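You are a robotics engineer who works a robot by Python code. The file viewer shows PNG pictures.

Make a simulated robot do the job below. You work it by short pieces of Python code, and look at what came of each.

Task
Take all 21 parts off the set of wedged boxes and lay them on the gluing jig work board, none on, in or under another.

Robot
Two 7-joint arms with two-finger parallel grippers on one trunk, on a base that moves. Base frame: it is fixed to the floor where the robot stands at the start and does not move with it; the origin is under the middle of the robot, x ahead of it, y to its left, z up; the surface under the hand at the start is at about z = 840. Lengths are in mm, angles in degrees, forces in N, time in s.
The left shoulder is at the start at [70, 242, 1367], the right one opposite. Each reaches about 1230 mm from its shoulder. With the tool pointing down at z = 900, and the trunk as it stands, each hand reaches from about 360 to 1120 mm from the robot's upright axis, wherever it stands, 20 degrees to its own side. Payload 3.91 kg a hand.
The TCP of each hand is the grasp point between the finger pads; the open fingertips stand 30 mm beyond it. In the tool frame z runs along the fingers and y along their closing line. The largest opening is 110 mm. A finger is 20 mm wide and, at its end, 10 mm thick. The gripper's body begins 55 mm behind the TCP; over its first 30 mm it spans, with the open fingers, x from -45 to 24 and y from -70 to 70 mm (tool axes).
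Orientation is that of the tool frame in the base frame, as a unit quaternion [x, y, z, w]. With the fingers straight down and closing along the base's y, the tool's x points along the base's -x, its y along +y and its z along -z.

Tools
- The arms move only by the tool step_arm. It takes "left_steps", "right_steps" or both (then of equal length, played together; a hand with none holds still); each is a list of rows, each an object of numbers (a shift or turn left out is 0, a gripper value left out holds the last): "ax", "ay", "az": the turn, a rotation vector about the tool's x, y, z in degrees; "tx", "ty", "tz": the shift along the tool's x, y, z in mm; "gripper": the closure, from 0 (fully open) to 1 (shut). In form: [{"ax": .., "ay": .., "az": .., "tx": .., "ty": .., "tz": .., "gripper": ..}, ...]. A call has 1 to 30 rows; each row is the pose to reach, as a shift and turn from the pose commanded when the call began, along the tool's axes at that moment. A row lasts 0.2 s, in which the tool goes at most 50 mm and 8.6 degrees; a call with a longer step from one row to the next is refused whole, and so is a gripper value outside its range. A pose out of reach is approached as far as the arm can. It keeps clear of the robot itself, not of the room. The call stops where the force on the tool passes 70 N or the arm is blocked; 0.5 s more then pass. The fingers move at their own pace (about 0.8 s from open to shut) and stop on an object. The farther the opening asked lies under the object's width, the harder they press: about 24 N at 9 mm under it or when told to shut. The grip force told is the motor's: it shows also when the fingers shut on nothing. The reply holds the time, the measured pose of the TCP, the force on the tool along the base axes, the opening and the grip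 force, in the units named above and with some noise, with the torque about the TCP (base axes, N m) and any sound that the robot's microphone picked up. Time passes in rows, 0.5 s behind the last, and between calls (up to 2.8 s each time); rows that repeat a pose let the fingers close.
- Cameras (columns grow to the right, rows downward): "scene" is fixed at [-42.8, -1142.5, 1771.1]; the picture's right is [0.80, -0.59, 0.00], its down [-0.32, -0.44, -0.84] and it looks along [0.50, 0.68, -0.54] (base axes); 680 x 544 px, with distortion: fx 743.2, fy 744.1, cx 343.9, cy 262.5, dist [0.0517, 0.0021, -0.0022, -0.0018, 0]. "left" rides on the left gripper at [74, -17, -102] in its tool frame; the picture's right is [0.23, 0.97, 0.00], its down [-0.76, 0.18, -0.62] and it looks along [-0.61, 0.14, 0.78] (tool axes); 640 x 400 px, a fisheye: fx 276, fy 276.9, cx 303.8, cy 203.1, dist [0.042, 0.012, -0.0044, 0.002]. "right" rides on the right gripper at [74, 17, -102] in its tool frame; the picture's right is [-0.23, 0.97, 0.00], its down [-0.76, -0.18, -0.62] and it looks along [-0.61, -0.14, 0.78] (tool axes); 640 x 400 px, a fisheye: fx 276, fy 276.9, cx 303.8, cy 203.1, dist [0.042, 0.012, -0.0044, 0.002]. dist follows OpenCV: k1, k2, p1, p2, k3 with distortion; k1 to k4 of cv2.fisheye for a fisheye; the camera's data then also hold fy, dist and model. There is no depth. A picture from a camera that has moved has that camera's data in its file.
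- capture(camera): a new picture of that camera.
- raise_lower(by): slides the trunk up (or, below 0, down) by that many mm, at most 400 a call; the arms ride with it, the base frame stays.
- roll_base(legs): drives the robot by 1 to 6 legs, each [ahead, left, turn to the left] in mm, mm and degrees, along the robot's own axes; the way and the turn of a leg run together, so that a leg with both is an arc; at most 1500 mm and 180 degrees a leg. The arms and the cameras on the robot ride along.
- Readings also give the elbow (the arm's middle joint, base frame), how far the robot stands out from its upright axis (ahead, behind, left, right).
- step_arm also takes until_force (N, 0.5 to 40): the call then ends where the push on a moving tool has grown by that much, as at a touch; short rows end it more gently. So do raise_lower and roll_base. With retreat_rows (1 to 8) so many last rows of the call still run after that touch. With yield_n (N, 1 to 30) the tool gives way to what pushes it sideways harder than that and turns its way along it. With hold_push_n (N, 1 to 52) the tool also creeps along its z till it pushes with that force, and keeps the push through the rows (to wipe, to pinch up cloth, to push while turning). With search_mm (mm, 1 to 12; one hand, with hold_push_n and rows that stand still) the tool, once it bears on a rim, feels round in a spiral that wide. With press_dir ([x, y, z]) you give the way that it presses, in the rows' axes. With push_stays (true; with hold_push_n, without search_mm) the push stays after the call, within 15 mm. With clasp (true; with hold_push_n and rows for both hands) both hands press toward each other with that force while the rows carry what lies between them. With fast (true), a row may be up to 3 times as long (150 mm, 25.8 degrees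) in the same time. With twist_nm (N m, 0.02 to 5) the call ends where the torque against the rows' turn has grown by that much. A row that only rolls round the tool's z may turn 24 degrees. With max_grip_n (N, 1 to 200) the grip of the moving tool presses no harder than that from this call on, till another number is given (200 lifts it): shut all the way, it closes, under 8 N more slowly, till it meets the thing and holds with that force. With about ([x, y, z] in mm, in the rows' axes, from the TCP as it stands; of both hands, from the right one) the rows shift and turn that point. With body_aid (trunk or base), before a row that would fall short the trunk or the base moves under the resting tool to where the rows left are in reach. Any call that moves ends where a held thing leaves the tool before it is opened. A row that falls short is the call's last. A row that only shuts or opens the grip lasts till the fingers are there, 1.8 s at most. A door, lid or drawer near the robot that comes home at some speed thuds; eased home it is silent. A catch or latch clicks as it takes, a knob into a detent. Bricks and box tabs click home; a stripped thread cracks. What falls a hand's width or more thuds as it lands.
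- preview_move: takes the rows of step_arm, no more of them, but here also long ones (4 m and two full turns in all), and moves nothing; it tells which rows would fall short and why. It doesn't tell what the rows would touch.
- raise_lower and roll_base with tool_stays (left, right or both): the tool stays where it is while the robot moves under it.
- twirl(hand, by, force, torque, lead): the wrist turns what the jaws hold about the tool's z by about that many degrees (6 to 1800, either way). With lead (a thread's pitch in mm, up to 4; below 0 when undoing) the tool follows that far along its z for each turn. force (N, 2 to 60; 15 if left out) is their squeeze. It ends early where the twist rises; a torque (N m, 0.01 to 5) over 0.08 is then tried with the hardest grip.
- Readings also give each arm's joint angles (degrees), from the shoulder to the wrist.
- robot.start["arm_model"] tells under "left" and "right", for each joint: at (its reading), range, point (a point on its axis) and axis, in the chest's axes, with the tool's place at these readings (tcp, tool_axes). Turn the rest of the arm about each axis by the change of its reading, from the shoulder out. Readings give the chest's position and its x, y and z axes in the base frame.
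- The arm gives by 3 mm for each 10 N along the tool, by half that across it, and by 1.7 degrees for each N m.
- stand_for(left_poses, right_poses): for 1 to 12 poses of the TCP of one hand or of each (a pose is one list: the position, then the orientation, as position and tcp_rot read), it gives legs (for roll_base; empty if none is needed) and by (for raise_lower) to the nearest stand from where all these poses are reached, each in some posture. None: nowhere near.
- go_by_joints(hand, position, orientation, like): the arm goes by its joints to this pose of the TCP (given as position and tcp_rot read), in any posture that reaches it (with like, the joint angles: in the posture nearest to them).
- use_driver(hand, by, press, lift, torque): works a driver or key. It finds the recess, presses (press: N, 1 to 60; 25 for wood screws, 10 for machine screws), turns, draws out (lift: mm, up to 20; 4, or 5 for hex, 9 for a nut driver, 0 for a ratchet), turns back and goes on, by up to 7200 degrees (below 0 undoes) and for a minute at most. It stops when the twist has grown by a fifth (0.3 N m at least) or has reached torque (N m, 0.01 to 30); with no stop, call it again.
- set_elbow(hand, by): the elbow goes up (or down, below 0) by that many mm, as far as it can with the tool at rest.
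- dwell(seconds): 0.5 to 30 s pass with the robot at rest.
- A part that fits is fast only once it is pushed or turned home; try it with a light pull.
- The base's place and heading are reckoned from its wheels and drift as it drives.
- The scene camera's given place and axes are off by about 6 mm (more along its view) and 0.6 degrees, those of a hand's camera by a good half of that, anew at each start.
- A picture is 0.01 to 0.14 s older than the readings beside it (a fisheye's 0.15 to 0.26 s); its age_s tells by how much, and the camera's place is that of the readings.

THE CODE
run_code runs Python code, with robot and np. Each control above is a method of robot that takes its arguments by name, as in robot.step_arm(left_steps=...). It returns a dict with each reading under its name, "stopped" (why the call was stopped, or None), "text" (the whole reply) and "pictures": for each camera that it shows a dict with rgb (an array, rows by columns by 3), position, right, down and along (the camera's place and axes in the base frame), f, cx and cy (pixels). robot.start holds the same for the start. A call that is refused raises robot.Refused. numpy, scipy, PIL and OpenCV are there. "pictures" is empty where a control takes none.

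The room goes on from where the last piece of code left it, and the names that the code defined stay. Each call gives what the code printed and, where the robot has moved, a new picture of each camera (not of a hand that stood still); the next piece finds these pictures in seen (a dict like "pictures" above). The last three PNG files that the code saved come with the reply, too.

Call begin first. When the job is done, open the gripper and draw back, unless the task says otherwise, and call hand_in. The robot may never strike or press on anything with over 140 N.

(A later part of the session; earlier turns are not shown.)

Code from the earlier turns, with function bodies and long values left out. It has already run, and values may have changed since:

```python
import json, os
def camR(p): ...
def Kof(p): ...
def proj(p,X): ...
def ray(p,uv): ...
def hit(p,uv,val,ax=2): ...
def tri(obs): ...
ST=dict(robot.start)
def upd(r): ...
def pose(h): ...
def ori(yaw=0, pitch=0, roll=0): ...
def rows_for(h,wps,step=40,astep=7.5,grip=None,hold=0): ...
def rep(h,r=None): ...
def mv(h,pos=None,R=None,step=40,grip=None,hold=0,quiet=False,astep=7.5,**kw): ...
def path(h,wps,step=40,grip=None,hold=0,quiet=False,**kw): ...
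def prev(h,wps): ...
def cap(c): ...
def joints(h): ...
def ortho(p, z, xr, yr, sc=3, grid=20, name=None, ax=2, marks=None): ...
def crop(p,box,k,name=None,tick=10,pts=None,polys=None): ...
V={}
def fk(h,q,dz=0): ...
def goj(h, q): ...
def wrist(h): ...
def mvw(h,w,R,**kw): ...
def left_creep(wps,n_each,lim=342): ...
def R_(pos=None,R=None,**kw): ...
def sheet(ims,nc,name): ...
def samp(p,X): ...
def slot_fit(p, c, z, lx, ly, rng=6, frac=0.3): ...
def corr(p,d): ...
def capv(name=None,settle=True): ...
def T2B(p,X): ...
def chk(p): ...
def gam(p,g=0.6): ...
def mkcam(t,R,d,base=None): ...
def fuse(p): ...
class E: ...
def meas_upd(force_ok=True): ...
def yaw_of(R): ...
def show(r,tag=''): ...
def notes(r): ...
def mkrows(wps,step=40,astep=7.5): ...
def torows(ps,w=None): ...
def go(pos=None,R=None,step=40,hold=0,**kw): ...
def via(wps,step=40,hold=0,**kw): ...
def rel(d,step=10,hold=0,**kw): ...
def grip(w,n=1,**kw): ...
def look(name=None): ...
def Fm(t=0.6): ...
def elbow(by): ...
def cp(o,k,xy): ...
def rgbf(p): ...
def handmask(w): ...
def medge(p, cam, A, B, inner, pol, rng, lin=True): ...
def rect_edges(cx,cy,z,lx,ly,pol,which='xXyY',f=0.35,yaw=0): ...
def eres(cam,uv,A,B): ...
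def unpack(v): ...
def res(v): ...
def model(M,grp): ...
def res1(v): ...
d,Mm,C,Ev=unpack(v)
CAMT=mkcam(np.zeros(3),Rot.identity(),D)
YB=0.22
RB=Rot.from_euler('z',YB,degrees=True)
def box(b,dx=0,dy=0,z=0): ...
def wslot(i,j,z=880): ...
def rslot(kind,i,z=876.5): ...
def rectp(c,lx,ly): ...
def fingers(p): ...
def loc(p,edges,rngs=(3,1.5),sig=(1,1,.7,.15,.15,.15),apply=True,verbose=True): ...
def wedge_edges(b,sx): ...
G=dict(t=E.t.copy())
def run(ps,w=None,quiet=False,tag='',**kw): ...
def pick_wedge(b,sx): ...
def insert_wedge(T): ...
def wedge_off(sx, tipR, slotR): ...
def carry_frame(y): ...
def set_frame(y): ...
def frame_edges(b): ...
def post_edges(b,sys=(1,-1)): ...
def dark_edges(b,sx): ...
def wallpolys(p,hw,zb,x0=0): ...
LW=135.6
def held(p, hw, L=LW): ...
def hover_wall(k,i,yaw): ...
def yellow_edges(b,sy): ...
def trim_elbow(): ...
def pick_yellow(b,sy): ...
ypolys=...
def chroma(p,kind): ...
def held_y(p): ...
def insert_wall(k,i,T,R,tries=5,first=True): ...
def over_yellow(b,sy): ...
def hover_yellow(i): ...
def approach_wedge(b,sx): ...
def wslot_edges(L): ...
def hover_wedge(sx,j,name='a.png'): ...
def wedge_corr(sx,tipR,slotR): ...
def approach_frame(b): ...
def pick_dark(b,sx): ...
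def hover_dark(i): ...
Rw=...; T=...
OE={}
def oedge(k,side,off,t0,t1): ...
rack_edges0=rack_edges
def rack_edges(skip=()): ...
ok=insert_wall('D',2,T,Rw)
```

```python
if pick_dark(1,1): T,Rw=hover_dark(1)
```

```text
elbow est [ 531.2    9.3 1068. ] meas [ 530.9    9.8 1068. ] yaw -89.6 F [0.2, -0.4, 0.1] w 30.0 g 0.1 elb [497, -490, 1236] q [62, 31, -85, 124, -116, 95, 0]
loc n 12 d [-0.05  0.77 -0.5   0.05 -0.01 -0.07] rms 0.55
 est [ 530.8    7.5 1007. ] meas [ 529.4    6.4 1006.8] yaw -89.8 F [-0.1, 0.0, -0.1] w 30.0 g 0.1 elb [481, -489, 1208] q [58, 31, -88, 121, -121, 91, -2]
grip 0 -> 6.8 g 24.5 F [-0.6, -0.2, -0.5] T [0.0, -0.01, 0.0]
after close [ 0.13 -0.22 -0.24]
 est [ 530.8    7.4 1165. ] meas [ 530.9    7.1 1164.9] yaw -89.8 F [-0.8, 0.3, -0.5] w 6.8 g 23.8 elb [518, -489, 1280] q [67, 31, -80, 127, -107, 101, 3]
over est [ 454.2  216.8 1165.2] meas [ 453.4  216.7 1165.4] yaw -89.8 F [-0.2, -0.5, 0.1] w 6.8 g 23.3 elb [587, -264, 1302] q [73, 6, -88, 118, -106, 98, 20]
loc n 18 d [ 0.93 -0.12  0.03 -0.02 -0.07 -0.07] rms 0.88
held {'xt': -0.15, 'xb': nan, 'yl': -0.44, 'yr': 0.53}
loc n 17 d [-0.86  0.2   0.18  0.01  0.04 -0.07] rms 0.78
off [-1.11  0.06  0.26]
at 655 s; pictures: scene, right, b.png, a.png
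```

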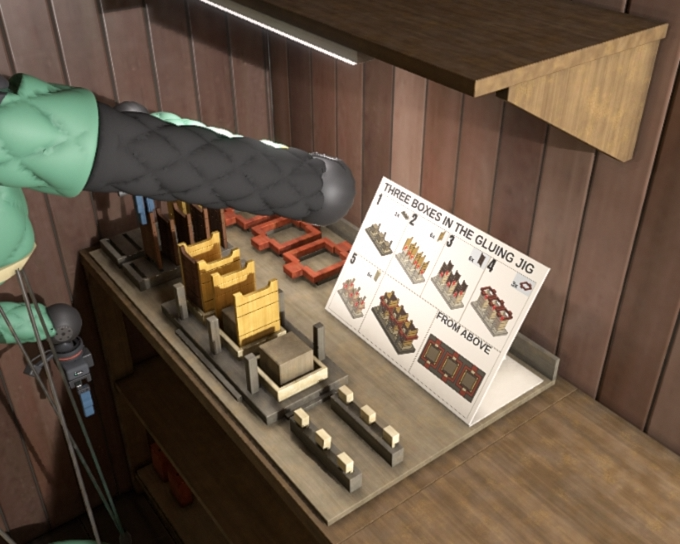

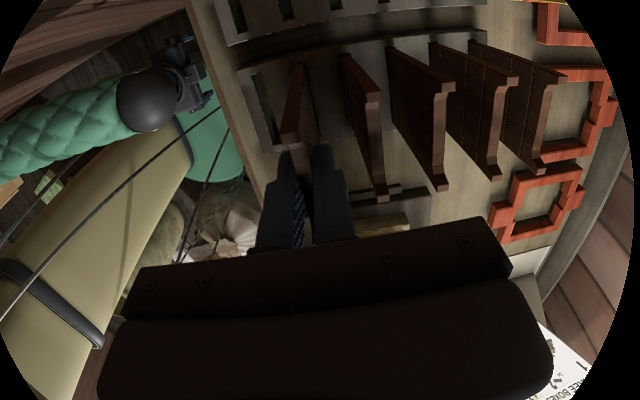

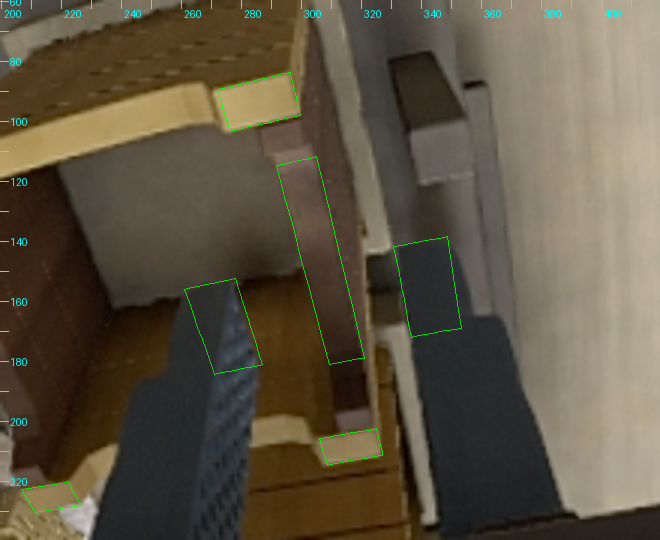

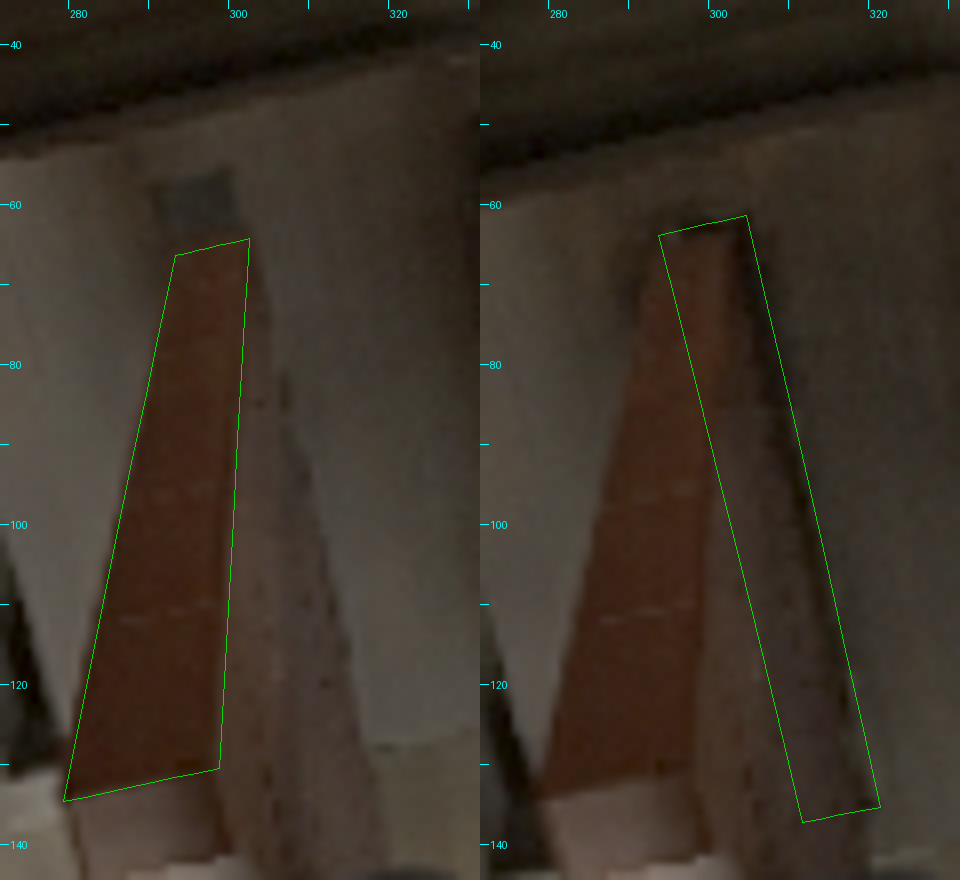

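```python
ok=insert_wall('D',1,T+[0,-0.2,0],Rw); print(ok)
if ok and pick_dark(1,-1): T,Rw=hover_dark(0)
```

```text
est [ 455.1  216.9 1010.8] meas [ 456.4  217.3 1010.8] yaw -89.8 F [-0.4, 0.2, -0.2] w 6.8 g 23.9 elb [560, -273, 1231] q [65, 7, -98, 112, -117, 89, 16]
  >> ["stopped in row 4 (right hand): the force on the tool changed by as much as was asked; the commanded pose now lies on the row's line, as far along as the tool got"]
loc n 16 d [-0.36 -0.18  0.01 -0.    0.   -0.07] rms 0.85
  rest off [ 0.02 -0.08 -6.36]
 est [455.  217.1 985.8] meas [456.4 215.4 985.8] yaw -89.8 F [-0.6, 0.9, -1.1] w 6.7 g 24.0 elb [555, -273, 1216] q [64, 7, -100, 110, -119, 87, 16]
  >> ["stopped in row 7 (right hand): the force on the tool changed by as much as was asked; the commanded pose now lies on the row's line, as far along as the tool got"]
F [0.43 0.23 1.11]
grip 22 -> 21.8 g 0.0 F [-0.2, 0.2, 0.0] T [0.01, 0.02, 0.04]
True
elbow est [ 452.3    6.2 1067.6] meas [ 452.7    5.7 1067.5] yaw -89.7 F [-0.2, 0.1, -0.6] w 30.0 g 0.1 elb [498, -490, 1240] q [63, 31, -91, 132, -118, 94, 9]
loc n 14 d [ 0.33  1.13 -0.51  0.06  0.03  0.04] rms 0.57
 est [ 450.9    7.4 1007.1] meas [ 449.7    7.4 1008.1] yaw -89.8 F [-0.3, 0.2, 0.6] w 30.0 g 0.1 elb [484, -491, 1212] q [60, 31, -94, 129, -123, 91, 8]
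grip 0 -> 7.2 g 24.0 F [-0.7, -0.2, -0.5] T [-0.01, -0.02, 0.02]
after close [ 0.55 -0.06 -0.28]
 est [ 450.4    7.2 1165.1] meas [ 449.6    6.6 1165.5] yaw -89.7 F [0.3, 0.9, 0.2] w 7.2 g 23.6 elb [525, -481, 1286] q [68, 30, -84, 136, -107, 100, 13]
over est [ 415.5  216.2 1164.4] meas [ 415.9  215.6 1163.9] yaw -89.8 F [0.4, 0.6, -0.7] w 7.2 g 23.5 elb [585, -248, 1294] q [72, 5, -89, 121, -106, 98, 24]
loc n 9 d [ 0.   -0.01  0.29 -0.01 -0.02 -0.08] rms 0.58
held {'xt': 0.03, 'xb': 0.25, 'yl': -0.09, 'yr': nan}
loc n 10 d [ 0.78  0.23 -0.12  0.01 -0.04  0.  ] rms 0.53
off [ 0.52  0.11 -0.24]
at 690 s; pictures: scene, right, b.png, a.png
```

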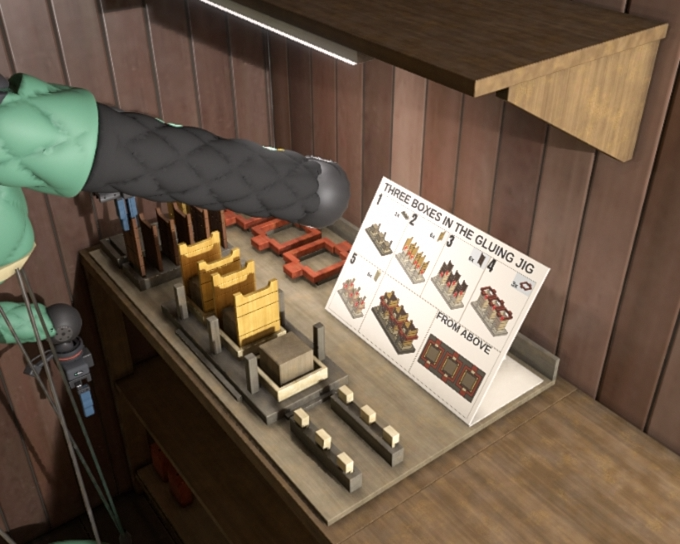

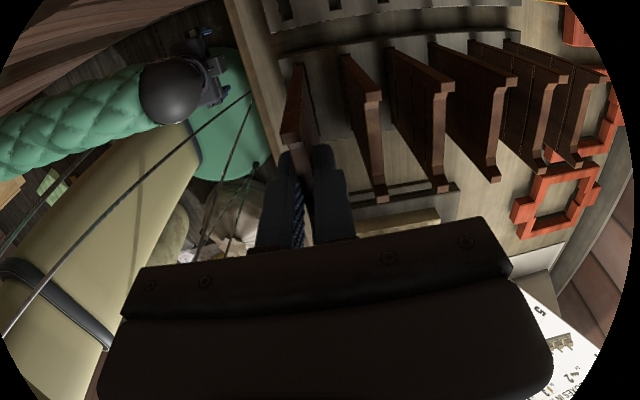

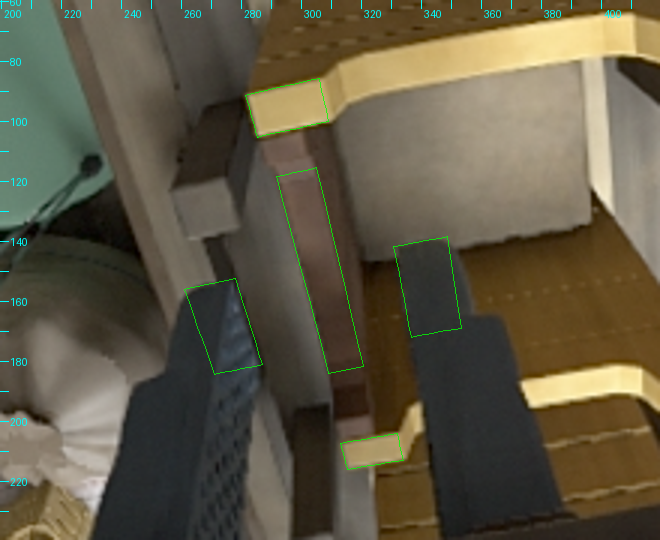

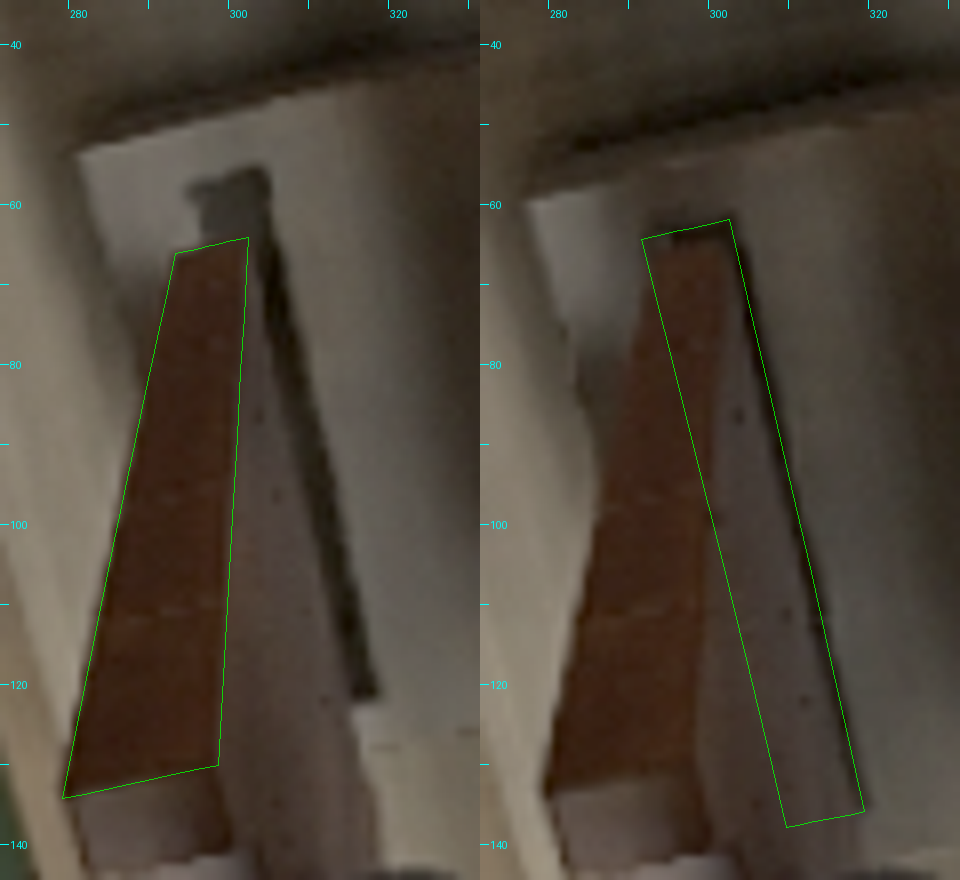

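```python
ok=insert_wall('D',0,T+[0.2,0,0],Rw); print(ok)
def held_lum(p):
    q=dict(p); q['mask']=np.zeros((400,640),bool); xs=[]
    for sg in(-1,1):
        uv=medge(q,CAMT,(4,sg*33,LW),(4,sg*42,LW),(4,sg*38,LW-20),0,3.5); xs.append(hit(CAMT,uv,LW)[0]-4 if uv is not None else np.nan)
    print('held lum',np.array(xs)); return np.array(xs)
def hover_yellow(i):
    R=ori(YB+0.25); k='Y'
    p1=look('y1'); xs=held_lum(p1)
    xb=float(np.nanmean(xs)) if np.isfinite(xs).any() else 0
    via([((max(E.t[0],500),E.t[1]+40,1165),None),((rslot(k,i)[0],250,1165),R),(rslot(k,i,1150),R,20)],step=35,tag='over')
    go(rslot(k,i,1060),R,step=20,quiet=True)
    p=look('d2'); loc(p,rack_edges([(k,i)]))
    T=rslot(k,i,1017)-R.apply([xb,-0.2,0])
    go(T,R,step=12,quiet=True)
    q=look('d3'); loc(q,rack_edges([(k,i)])); print('off',E.t-T,ST['stands out'])
    sheet([crop(gam(p,0.65),(240,75,375,125),8,polys=ypolys(p,0,xb)),crop(gam(q,0.65),(240,75,375,125),8,polys=[rectp(rslot(k,i),9.7,89.75)])],1,'a.png')
    return T,R
if ok and over_yellow(0,-1) and pick_yellow(0,-1): T,Rw=hover_yellow(3)
```

```text
est [415.2 216.7 985.4] meas [414.5 216.8 985.4] yaw -89.8 F [-0.4, 0.2, 0.0] w 7.2 g 24.4 elb [552, -266, 1210] q [63, 6, -101, 113, -120, 88, 20]
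  >> ["stopped in row 7 (right hand): the force on the tool changed by as much as was asked; the commanded pose now lies on the row's line, as far along as the tool got"]
F [0.06 0.62 2.  ]
grip 22 -> 22.3 g 0.0 F [0.2, -1.0, 0.0] T [-0.02, 0.04, 0.01]
True
elbow est [ 490.8 -168.1 1067.2] meas [ 490.  -168.  1066.7] yaw -89.8 F [0.8, -1.3, 0.1] w 106.2 g 0.0 elb [370, -650, 1268] q [56, 53, -81, 135, -117, 91, -10]
loc n 8 d [-0.5   1.2  -0.06  0.    0.05  0.07] rms 1.05
 est [ 491.8 -167.7 1007.2] meas [ 492.5 -169.6 1008.3] yaw -89.8 F [-0.3, 1.3, 0.6] w 106.2 g 0.1 elb [356, -649, 1247] q [52, 52, -83, 131, -123, 87, -12]
grip 70 -> 87.6 g 23.5 F [-1.4, 0.3, 1.0] T [0.02, 0.11, 0.04]
after close [-0.68 -0.02  0.31]
 est [ 492.3 -167.6 1165. ] meas [ 493.4 -167.1 1164.9] yaw -89.8 F [-0.2, -0.2, -0.8] w 87.6 g 23.8 elb [390, -653, 1306] q [63, 53, -75, 139, -106, 97, -8]
[ 0.21  0.02 -0.42]
held lum [0.57 0.92]
over est [ 534.   336.6 1148.9] meas [ 533.5  336.1 1148. ] yaw 0.6 F [0.7, -0.1, -0.5] w 87.6 g 23.8 elb [584, -163, 1308] q [74, -4, -88, 97, -106, 95, -80]
loc n 18 d [ 0.21  0.09  0.25 -0.01  0.02  0.02] rms 0.59
loc n 17 d [-0.18 -0.22  0.8  -0.07  0.06  0.01] rms 0.48
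off [-0.59 -0.38  0.53] [652.0, 292.0, 396.0, 312.0]
at 728 s; pictures: scene, right, b.png, a.png
```

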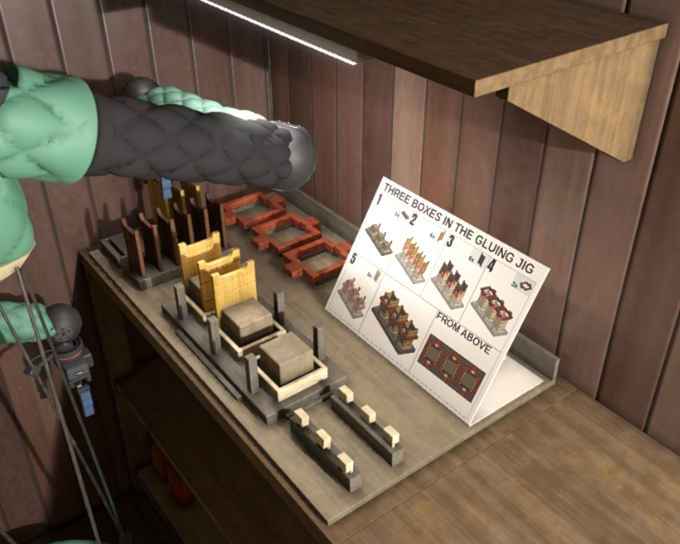

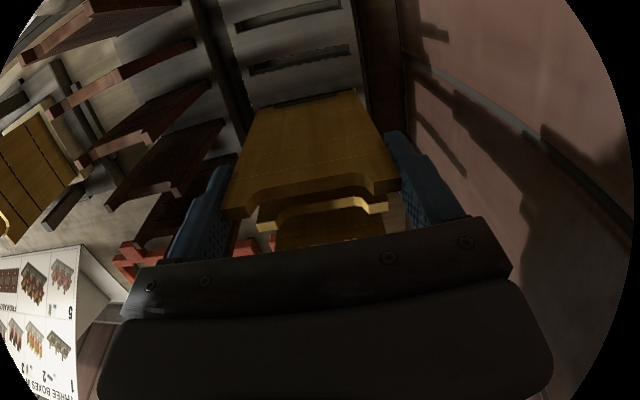

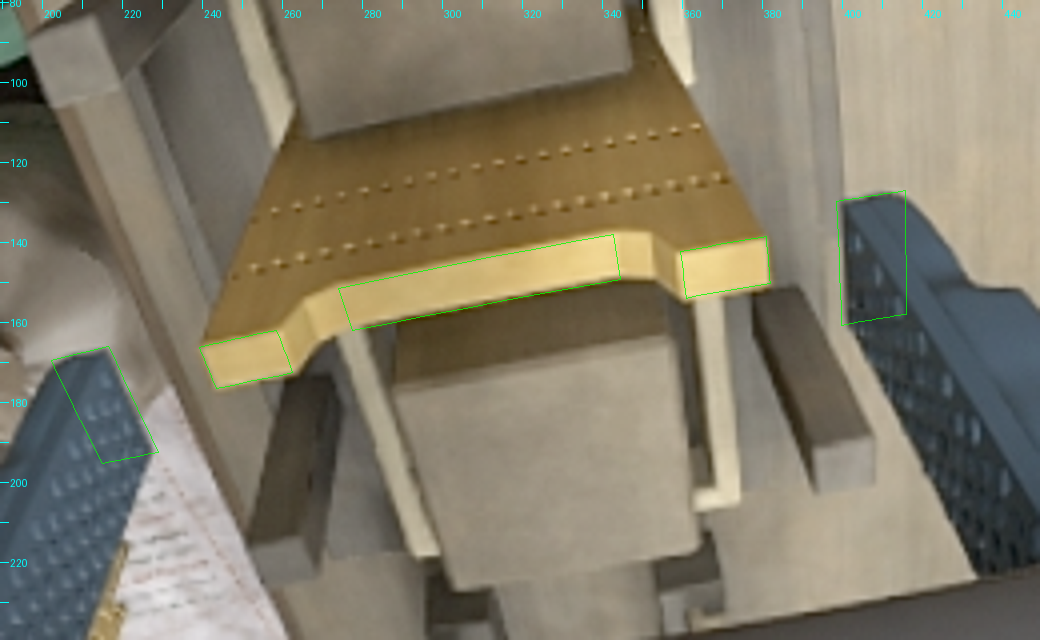

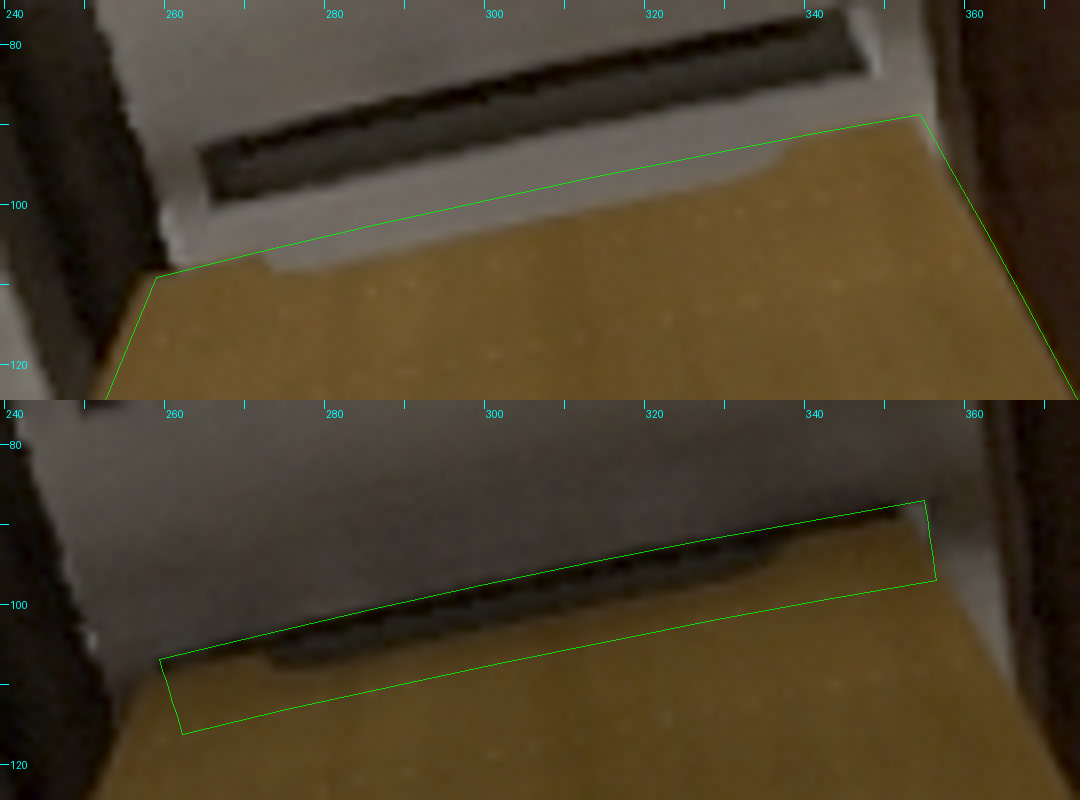

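```python
ok=insert_wall('Y',3,T+[0.1,1.0,0],Rw); print(ok)
if ok and over_yellow(0,1) and pick_yellow(0,1): T,Rw=hover_yellow(2)
```

```text
est [ 535.5  338.4 1011.5] meas [ 536.2  339.1 1011.5] yaw 0.5 F [-0.5, 0.1, 0.4] w 87.6 g 23.2 elb [560, -162, 1245] q [67, -5, -96, 91, -114, 87, -83]
  >> ["stopped in row 4 (right hand): the force on the tool changed by as much as was asked; the commanded pose now lies on the row's line, as far along as the tool got"]
loc n 18 d [-0.63  0.46  0.41 -0.01  0.07  0.02] rms 0.46
  rest off [-0.49  0.54 -4.96]
 est [535.5 338.6 986.3] meas [537.3 339.2 986.3] yaw 0.4 F [0.1, -0.1, -1.2] w 87.6 g 24.5 elb [559, -160, 1239] q [66, -5, -97, 89, -114, 85, -83]
  >> ["stopped in row 7 (right hand): the force on the tool changed by as much as was asked; the commanded pose now lies on the row's line, as far along as the tool got"]
F [-0.45 -0.1  -0.16]
grip 100 -> 99.6 g 0.1 F [1.1, 0.0, 0.5] T [0.02, -0.01, 0.01]
True
loc n 8 d [-0.11 -0.09 -0.28 -0.02  0.03  0.06] rms 0.96
 est [ 491.2  -87.2 1007.2] meas [ 489.5  -85.4 1008.5] yaw -89.8 F [-0.2, 0.3, 0.6] w 105.3 g 0.1 elb [411, -578, 1212] q [53, 42, -85, 129, -124, 91, -5]
grip 70 -> 87.5 g 24.1 F [-0.3, 0.0, 0.4] T [0.0, 0.04, 0.0]
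after close [-0.34  0.22  0.58]
 est [ 491.2  -86.8 1165.4] meas [ 491.6  -86.2 1166.6] yaw -89.8 F [-0.1, -0.3, -0.2] w 87.6 g 24.4 elb [455, -578, 1279] q [63, 42, -76, 136, -108, 100, 0]
[-0.2   0.39 -0.12]
held lum [-1.84 -1.95]
over est [ 493.7  337.9 1149.3] meas [ 492.9  338.5 1148.8] yaw 0.5 F [-1.0, -0.2, -0.1] w 87.6 g 23.6 elb [587, -154, 1326] q [75, -5, -91, 100, -105, 93, -75]
loc n 20 d [-0.57  0.07 -0.14  0.03  0.02  0.01] rms 0.59
loc n 21 d [-0.41  0.1   0.51 -0.    0.03  0.  ] rms 0.53
off [-0.23  0.39  0.6 ] [659.0, 292.0, 397.0, 312.0]
at 767 s; pictures: scene, right, b.png, a.png
```

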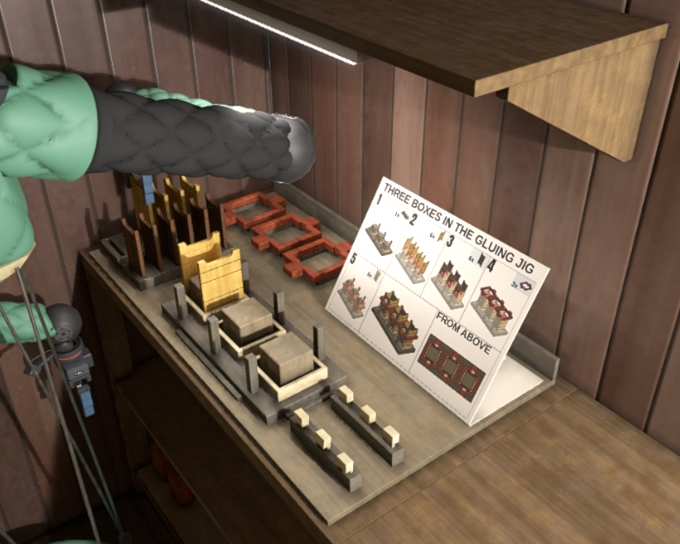

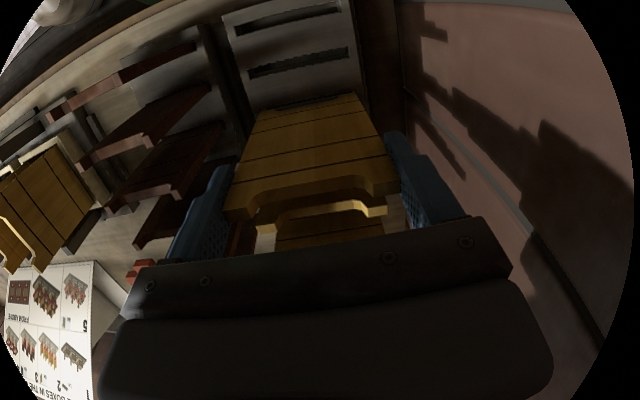

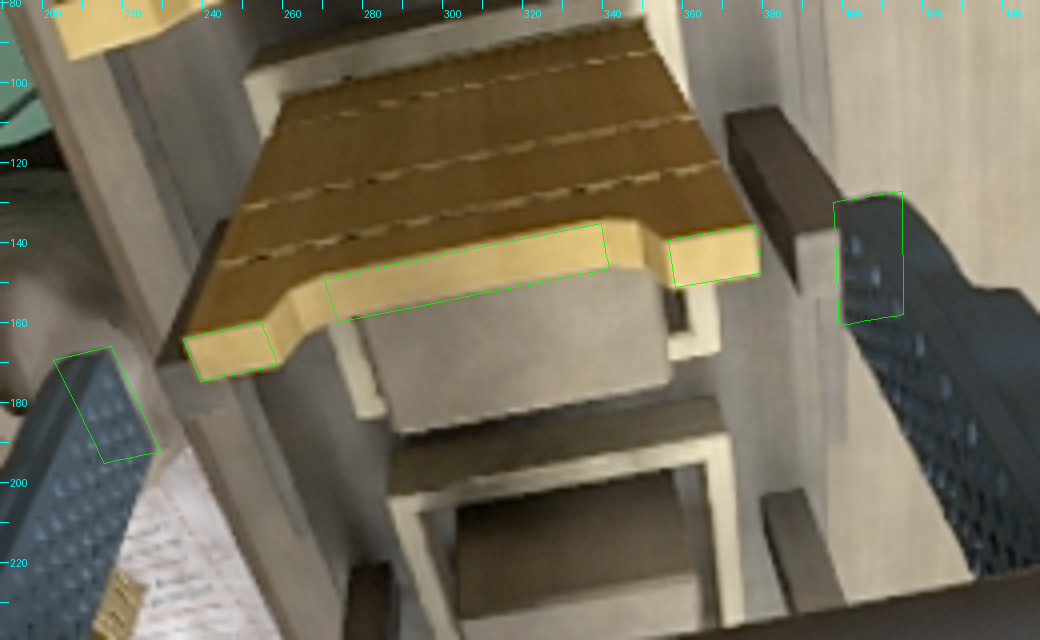

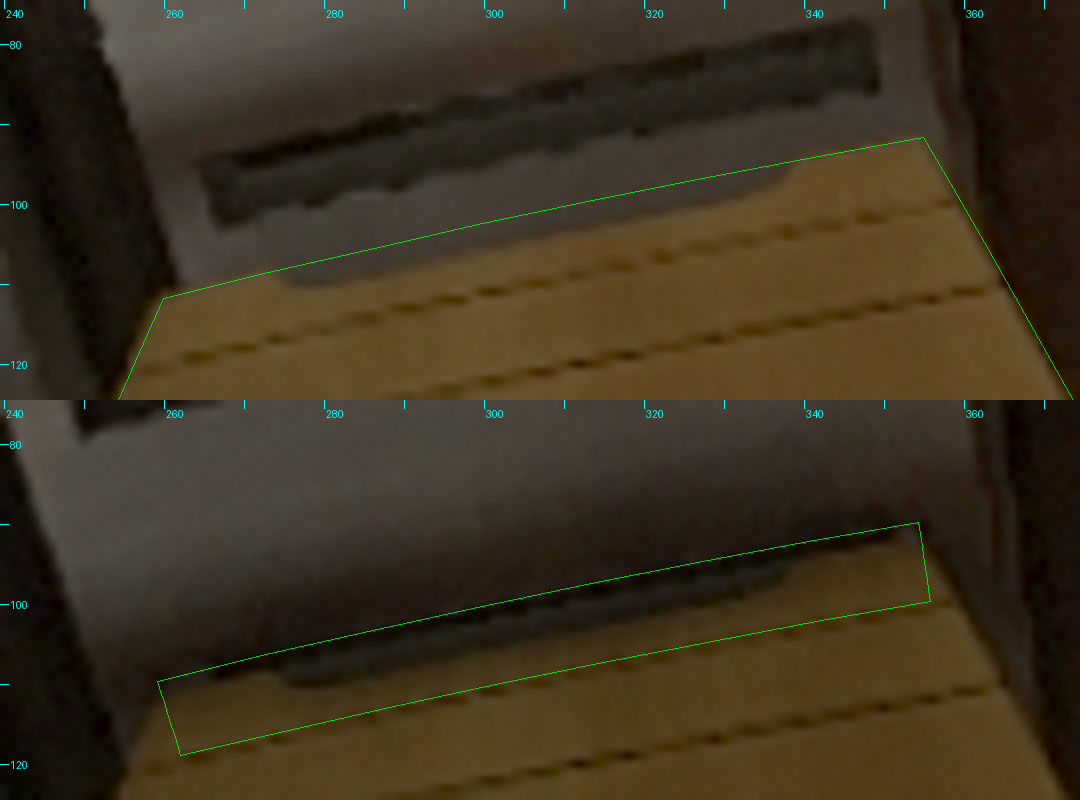

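```python
ok=insert_wall('Y',2,T+[0.3,0,0],Rw); print(ok)
if ok and over_yellow(1,-1) and pick_yellow(1,-1): T,Rw=hover_yellow(1)
```

```text
est [ 493.1  337.4 1012.6] meas [ 493.4  336.4 1012.6] yaw 0.5 F [-0.1, 0.8, -0.2] w 87.6 g 24.0 elb [566, -159, 1262] q [68, -5, -99, 96, -113, 85, -77]
  >> ["stopped in row 4 (right hand): the force on the tool changed by as much as was asked; the commanded pose now lies on the row's line, as far along as the tool got"]
loc n 21 d [-0.22 -0.45 -0.21  0.01 -0.02  0.  ] rms 0.62
  rest off [-0.01 -0.79 -5.  ]
 est [493.1 337.1 987.2] meas [493.8 338.4 987.2] yaw 0.5 F [-0.1, -0.6, -0.3] w 87.6 g 24.0 elb [560, -152, 1249] q [67, -5, -100, 94, -114, 84, -78]
  >> ["stopped in row 7 (right hand): the force on the tool changed by as much as was asked; the commanded pose now lies on the row's line, as far along as the tool got"]
F [-0.37 -0.05  0.33]
grip 100 -> 99.6 g 0.0 F [-0.5, 0.2, -0.4] T [0.01, 0.02, -0.01]
True
loc n 8 d [ 0.71  0.87 -0.02 -0.   -0.01 -0.  ] rms 0.90
 est [ 491.3  -32.6 1006.9] meas [ 491.7  -33.3 1006.1] yaw -89.7 F [-0.1, -1.0, -0.4] w 105.4 g 0.1 elb [455, -536, 1220] q [58, 36, -90, 127, -122, 90, 0]
grip 70 -> 87.6 g 23.9 F [0.2, 0.3, 0.2] T [0.02, -0.01, -0.01]
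after close [0.54 0.37 0.09]
 est [ 491.3  -33.1 1165. ] meas [ 491.2  -34.1 1164.9] yaw -89.7 F [-0.2, -0.2, -1.2] w 87.6 g 23.7 elb [496, -528, 1283] q [67, 36, -81, 134, -107, 100, 5]
[ 0.47  0.31 -0.04]
held lum [2.58 2.17]
over est [ 454.5  336.7 1150.4] meas [ 454.3  336.4 1150.7] yaw 0.4 F [0.4, -0.4, -0.7] w 87.6 g 23.7 elb [584, -152, 1321] q [74, -6, -92, 104, -105, 94, -71]
loc n 18 d [-0.12  0.24  0.3  -0.02 -0.   -0.  ] rms 1.02
loc n 16 d [-0.25 -0.55  0.76 -0.1   0.02 -0.07] rms 0.74
off [-0.02 -0.69  0.99] [659.0, 292.0, 395.0, 313.0]
at 807 s; pictures: scene, right, b.png, a.png
```

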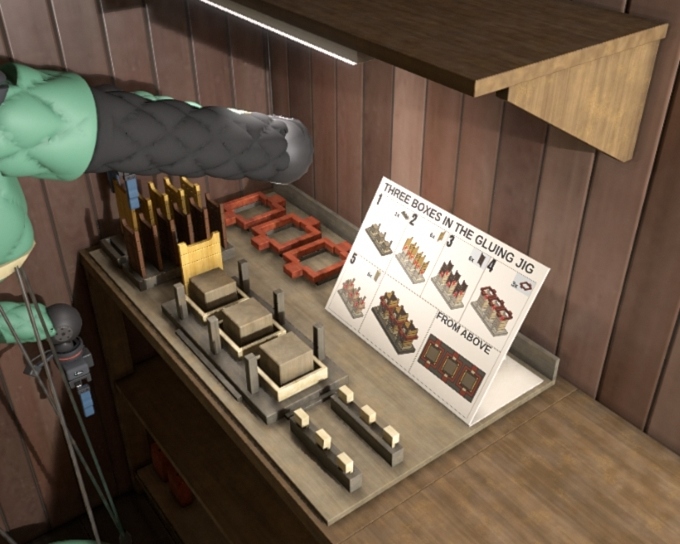

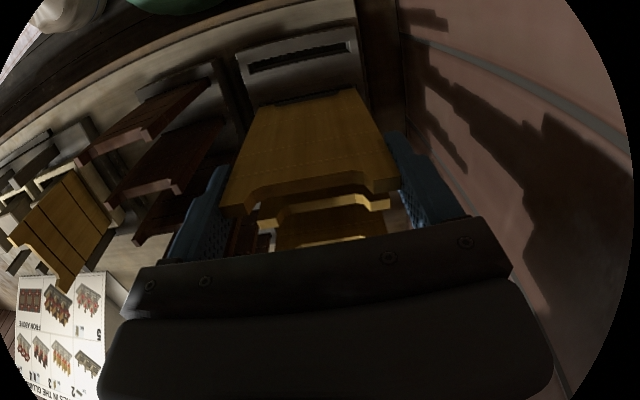

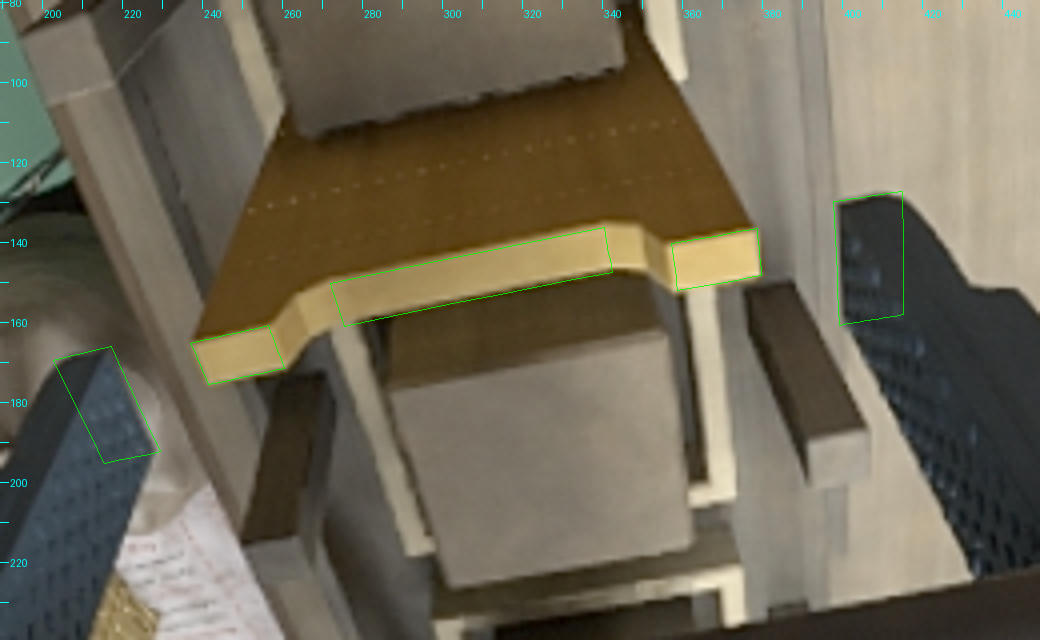

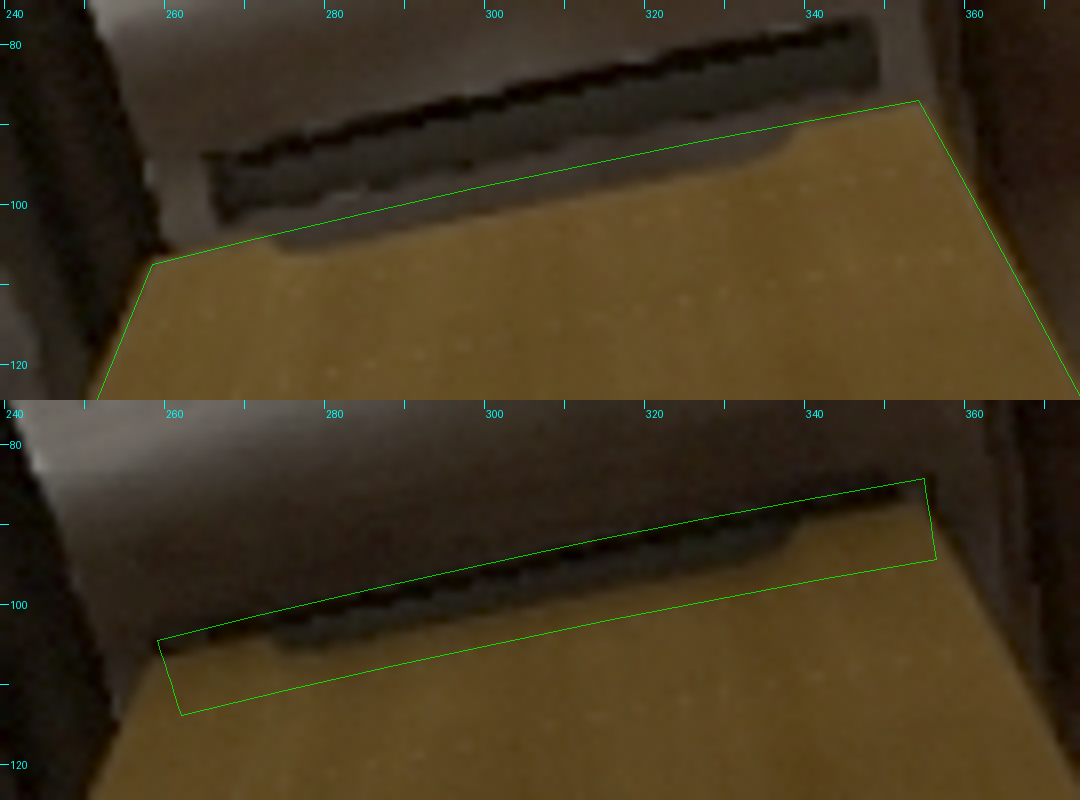

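```python
ok=insert_wall('Y',1,T+[0,0.1,0],Rw); print(ok)
if ok and over_yellow(1,1) and pick_yellow(1,1): T,Rw=hover_yellow(0)
```

```text
est [ 457.   337.3 1012.7] meas [ 456.3  336.4 1012.7] yaw 0.5 F [0.3, 1.0, -0.5] w 87.6 g 24.4 elb [562, -152, 1255] q [68, -6, -100, 98, -113, 86, -74]
  >> ["stopped in row 4 (right hand): the force on the tool changed by as much as was asked; the commanded pose now lies on the row's line, as far along as the tool got"]
loc n 14 d [-0.99 -0.1  -0.44  0.02  0.04 -0.06] rms 0.72
  rest off [-1.2  -0.33 -4.82]
 est [457.2 337.5 986.3] meas [457.1 338.  986.3] yaw 0.5 F [0.2, -0.8, 0.1] w 87.6 g 24.0 elb [555, -153, 1246] q [67, -6, -102, 97, -114, 84, -75]
  >> ["stopped in row 7 (right hand): the force on the tool changed by as much as was asked; the commanded pose now lies on the row's line, as far along as the tool got"]
F [-0.53 -0.13 -0.32]
grip 100 -> 99.6 g 0.0 F [0.0, 0.5, -0.3] T [0.02, 0.0, -0.05]
True
loc n 8 d [ 0.58  0.86 -0.24 -0.    0.01  0.03] rms 0.94
 est [ 490.7   47.2 1007.1] meas [ 489.6   45.1 1007.7] yaw -89.8 F [-0.9, 0.4, 0.4] w 105.4 g 0.0 elb [492, -454, 1199] q [58, 27, -90, 122, -122, 92, 4]
grip 70 -> 87.5 g 23.8 F [0.2, -0.6, -0.1] T [0.03, 0.0, 0.0]
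after close [0.18 0.32 0.18]
 est [ 490.4   46.7 1165.2] meas [ 490.1   45.7 1165.6] yaw -89.8 F [1.1, 0.3, 0.4] w 87.5 g 23.6 elb [540, -448, 1288] q [69, 26, -84, 129, -107, 99, 10]
[ 0.09 -0.13 -0.21]
held lum [0.92 0.71]
over est [ 413.4  335.9 1150.4] meas [ 412.4  335.2 1150.7] yaw 0.5 F [0.0, 0.0, -0.3] w 87.5 g 23.3 elb [584, -138, 1333] q [76, -7, -94, 108, -104, 92, -65]
loc n 8 d [ 0.52  0.89  0.08  0.04 -0.03 -0.02] rms 0.57
loc n 8 d [-0.27  0.2  -0.28 -0.01  0.02  0.07] rms 0.88
off [-0.51  0.13 -0.11] [662.0, 292.0, 396.0, 314.0]
at 848 s; pictures: scene, right, b.png, a.png
```

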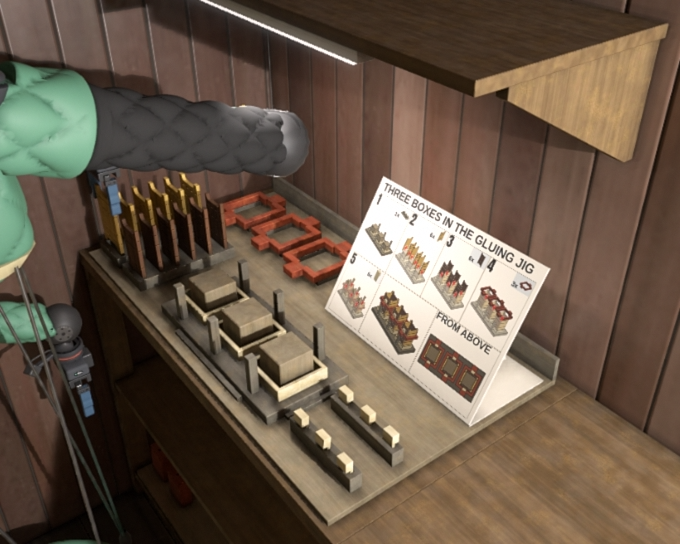

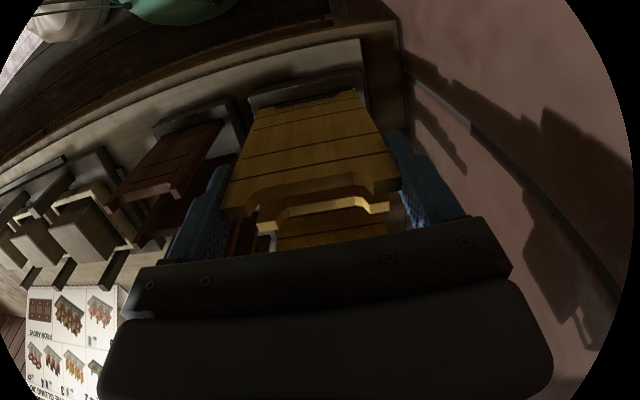

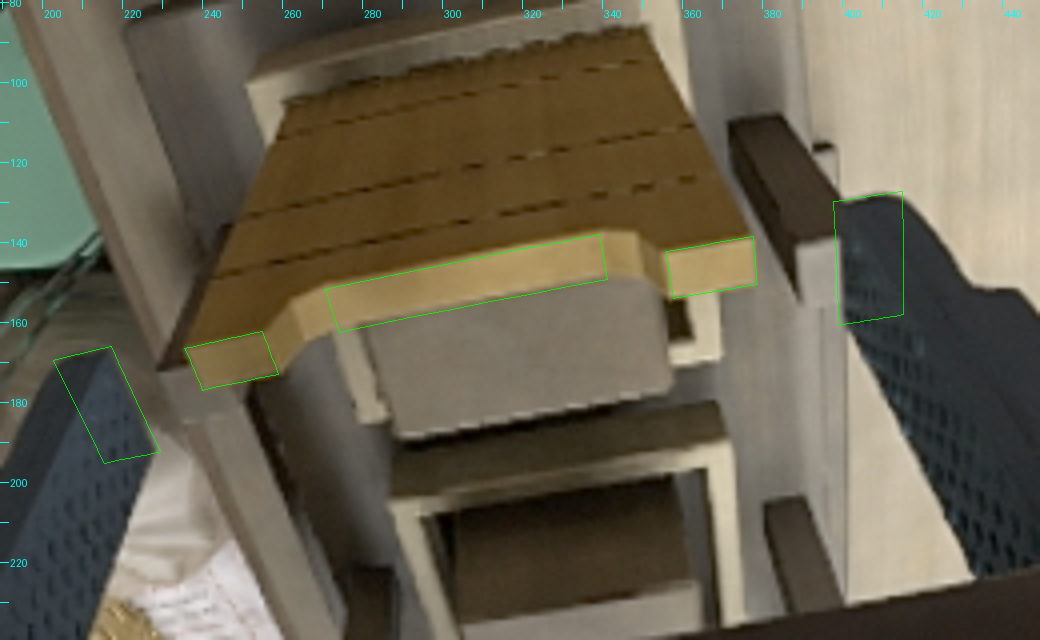

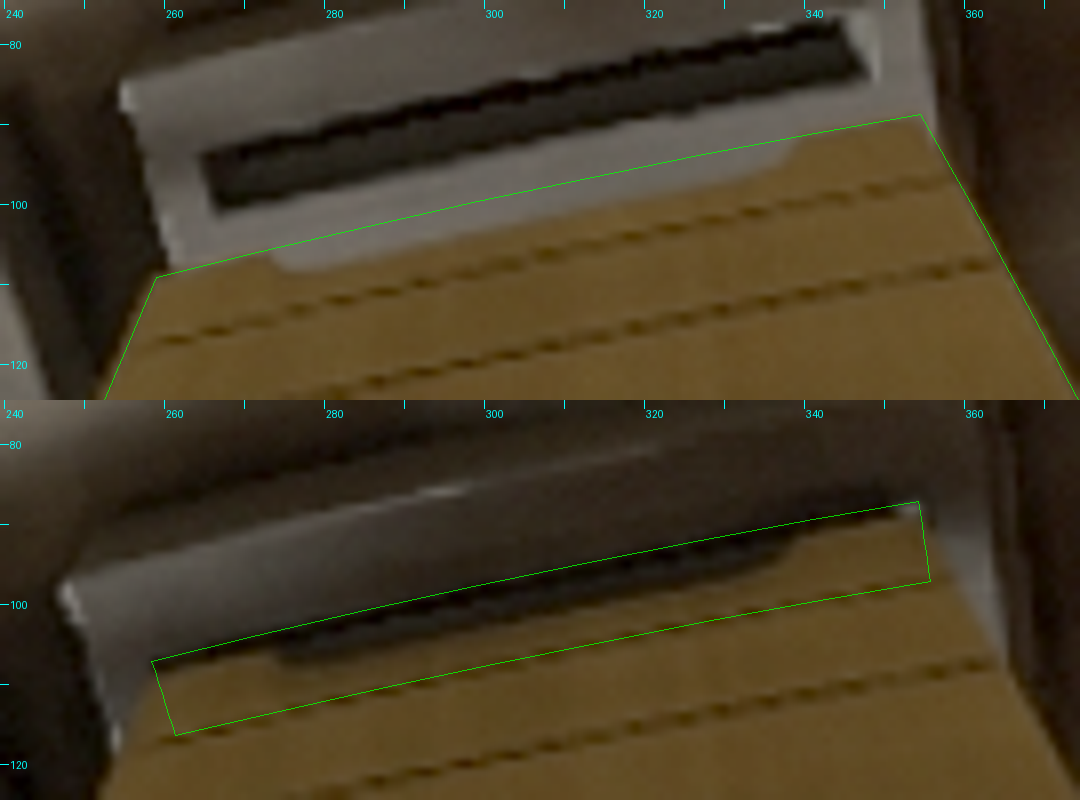

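```python
ok=insert_wall('Y',0,T+[0.3,0.1,0],Rw); print(ok)
if ok:
    go((520,270,1120),ori(YB,-12),w=110); p=look('fin1')
    ortho(gam(p,0.6),991,(380,660),(150,410),4,20,'a.png',marks=[[q[:2] for q in rectp(rslot(k,i),8,l)] for k,l in(('D',71),('Y',88)) for i in range(6)])
```

```text
est [415.7 337.  985.6] meas [416.1 337.8 985.6] yaw 0.5 F [0.5, -0.5, -0.9] w 87.5 g 23.7 elb [557, -138, 1253] q [68, -7, -104, 100, -114, 84, -69]
  >> ["stopped in row 7 (right hand): the force on the tool changed by as much as was asked; the commanded pose now lies on the row's line, as far along as the tool got"]
F [0.28 0.03 0.18]
grip 100 -> 99.6 g 0.0 F [0.1, 0.4, -0.5] T [-0.05, -0.04, -0.03]
True
 est [ 520.6  270.4 1120.3] meas [ 521.6  271.1 1120.9] yaw 0.3 F [0.7, 0.4, 0.7] w 109.6 g 0.1 elb [588, -234, 1313] q [74, 3, -91, 101, -94, 90, -82]
at 858 s; pictures: scene, right, a.png
```

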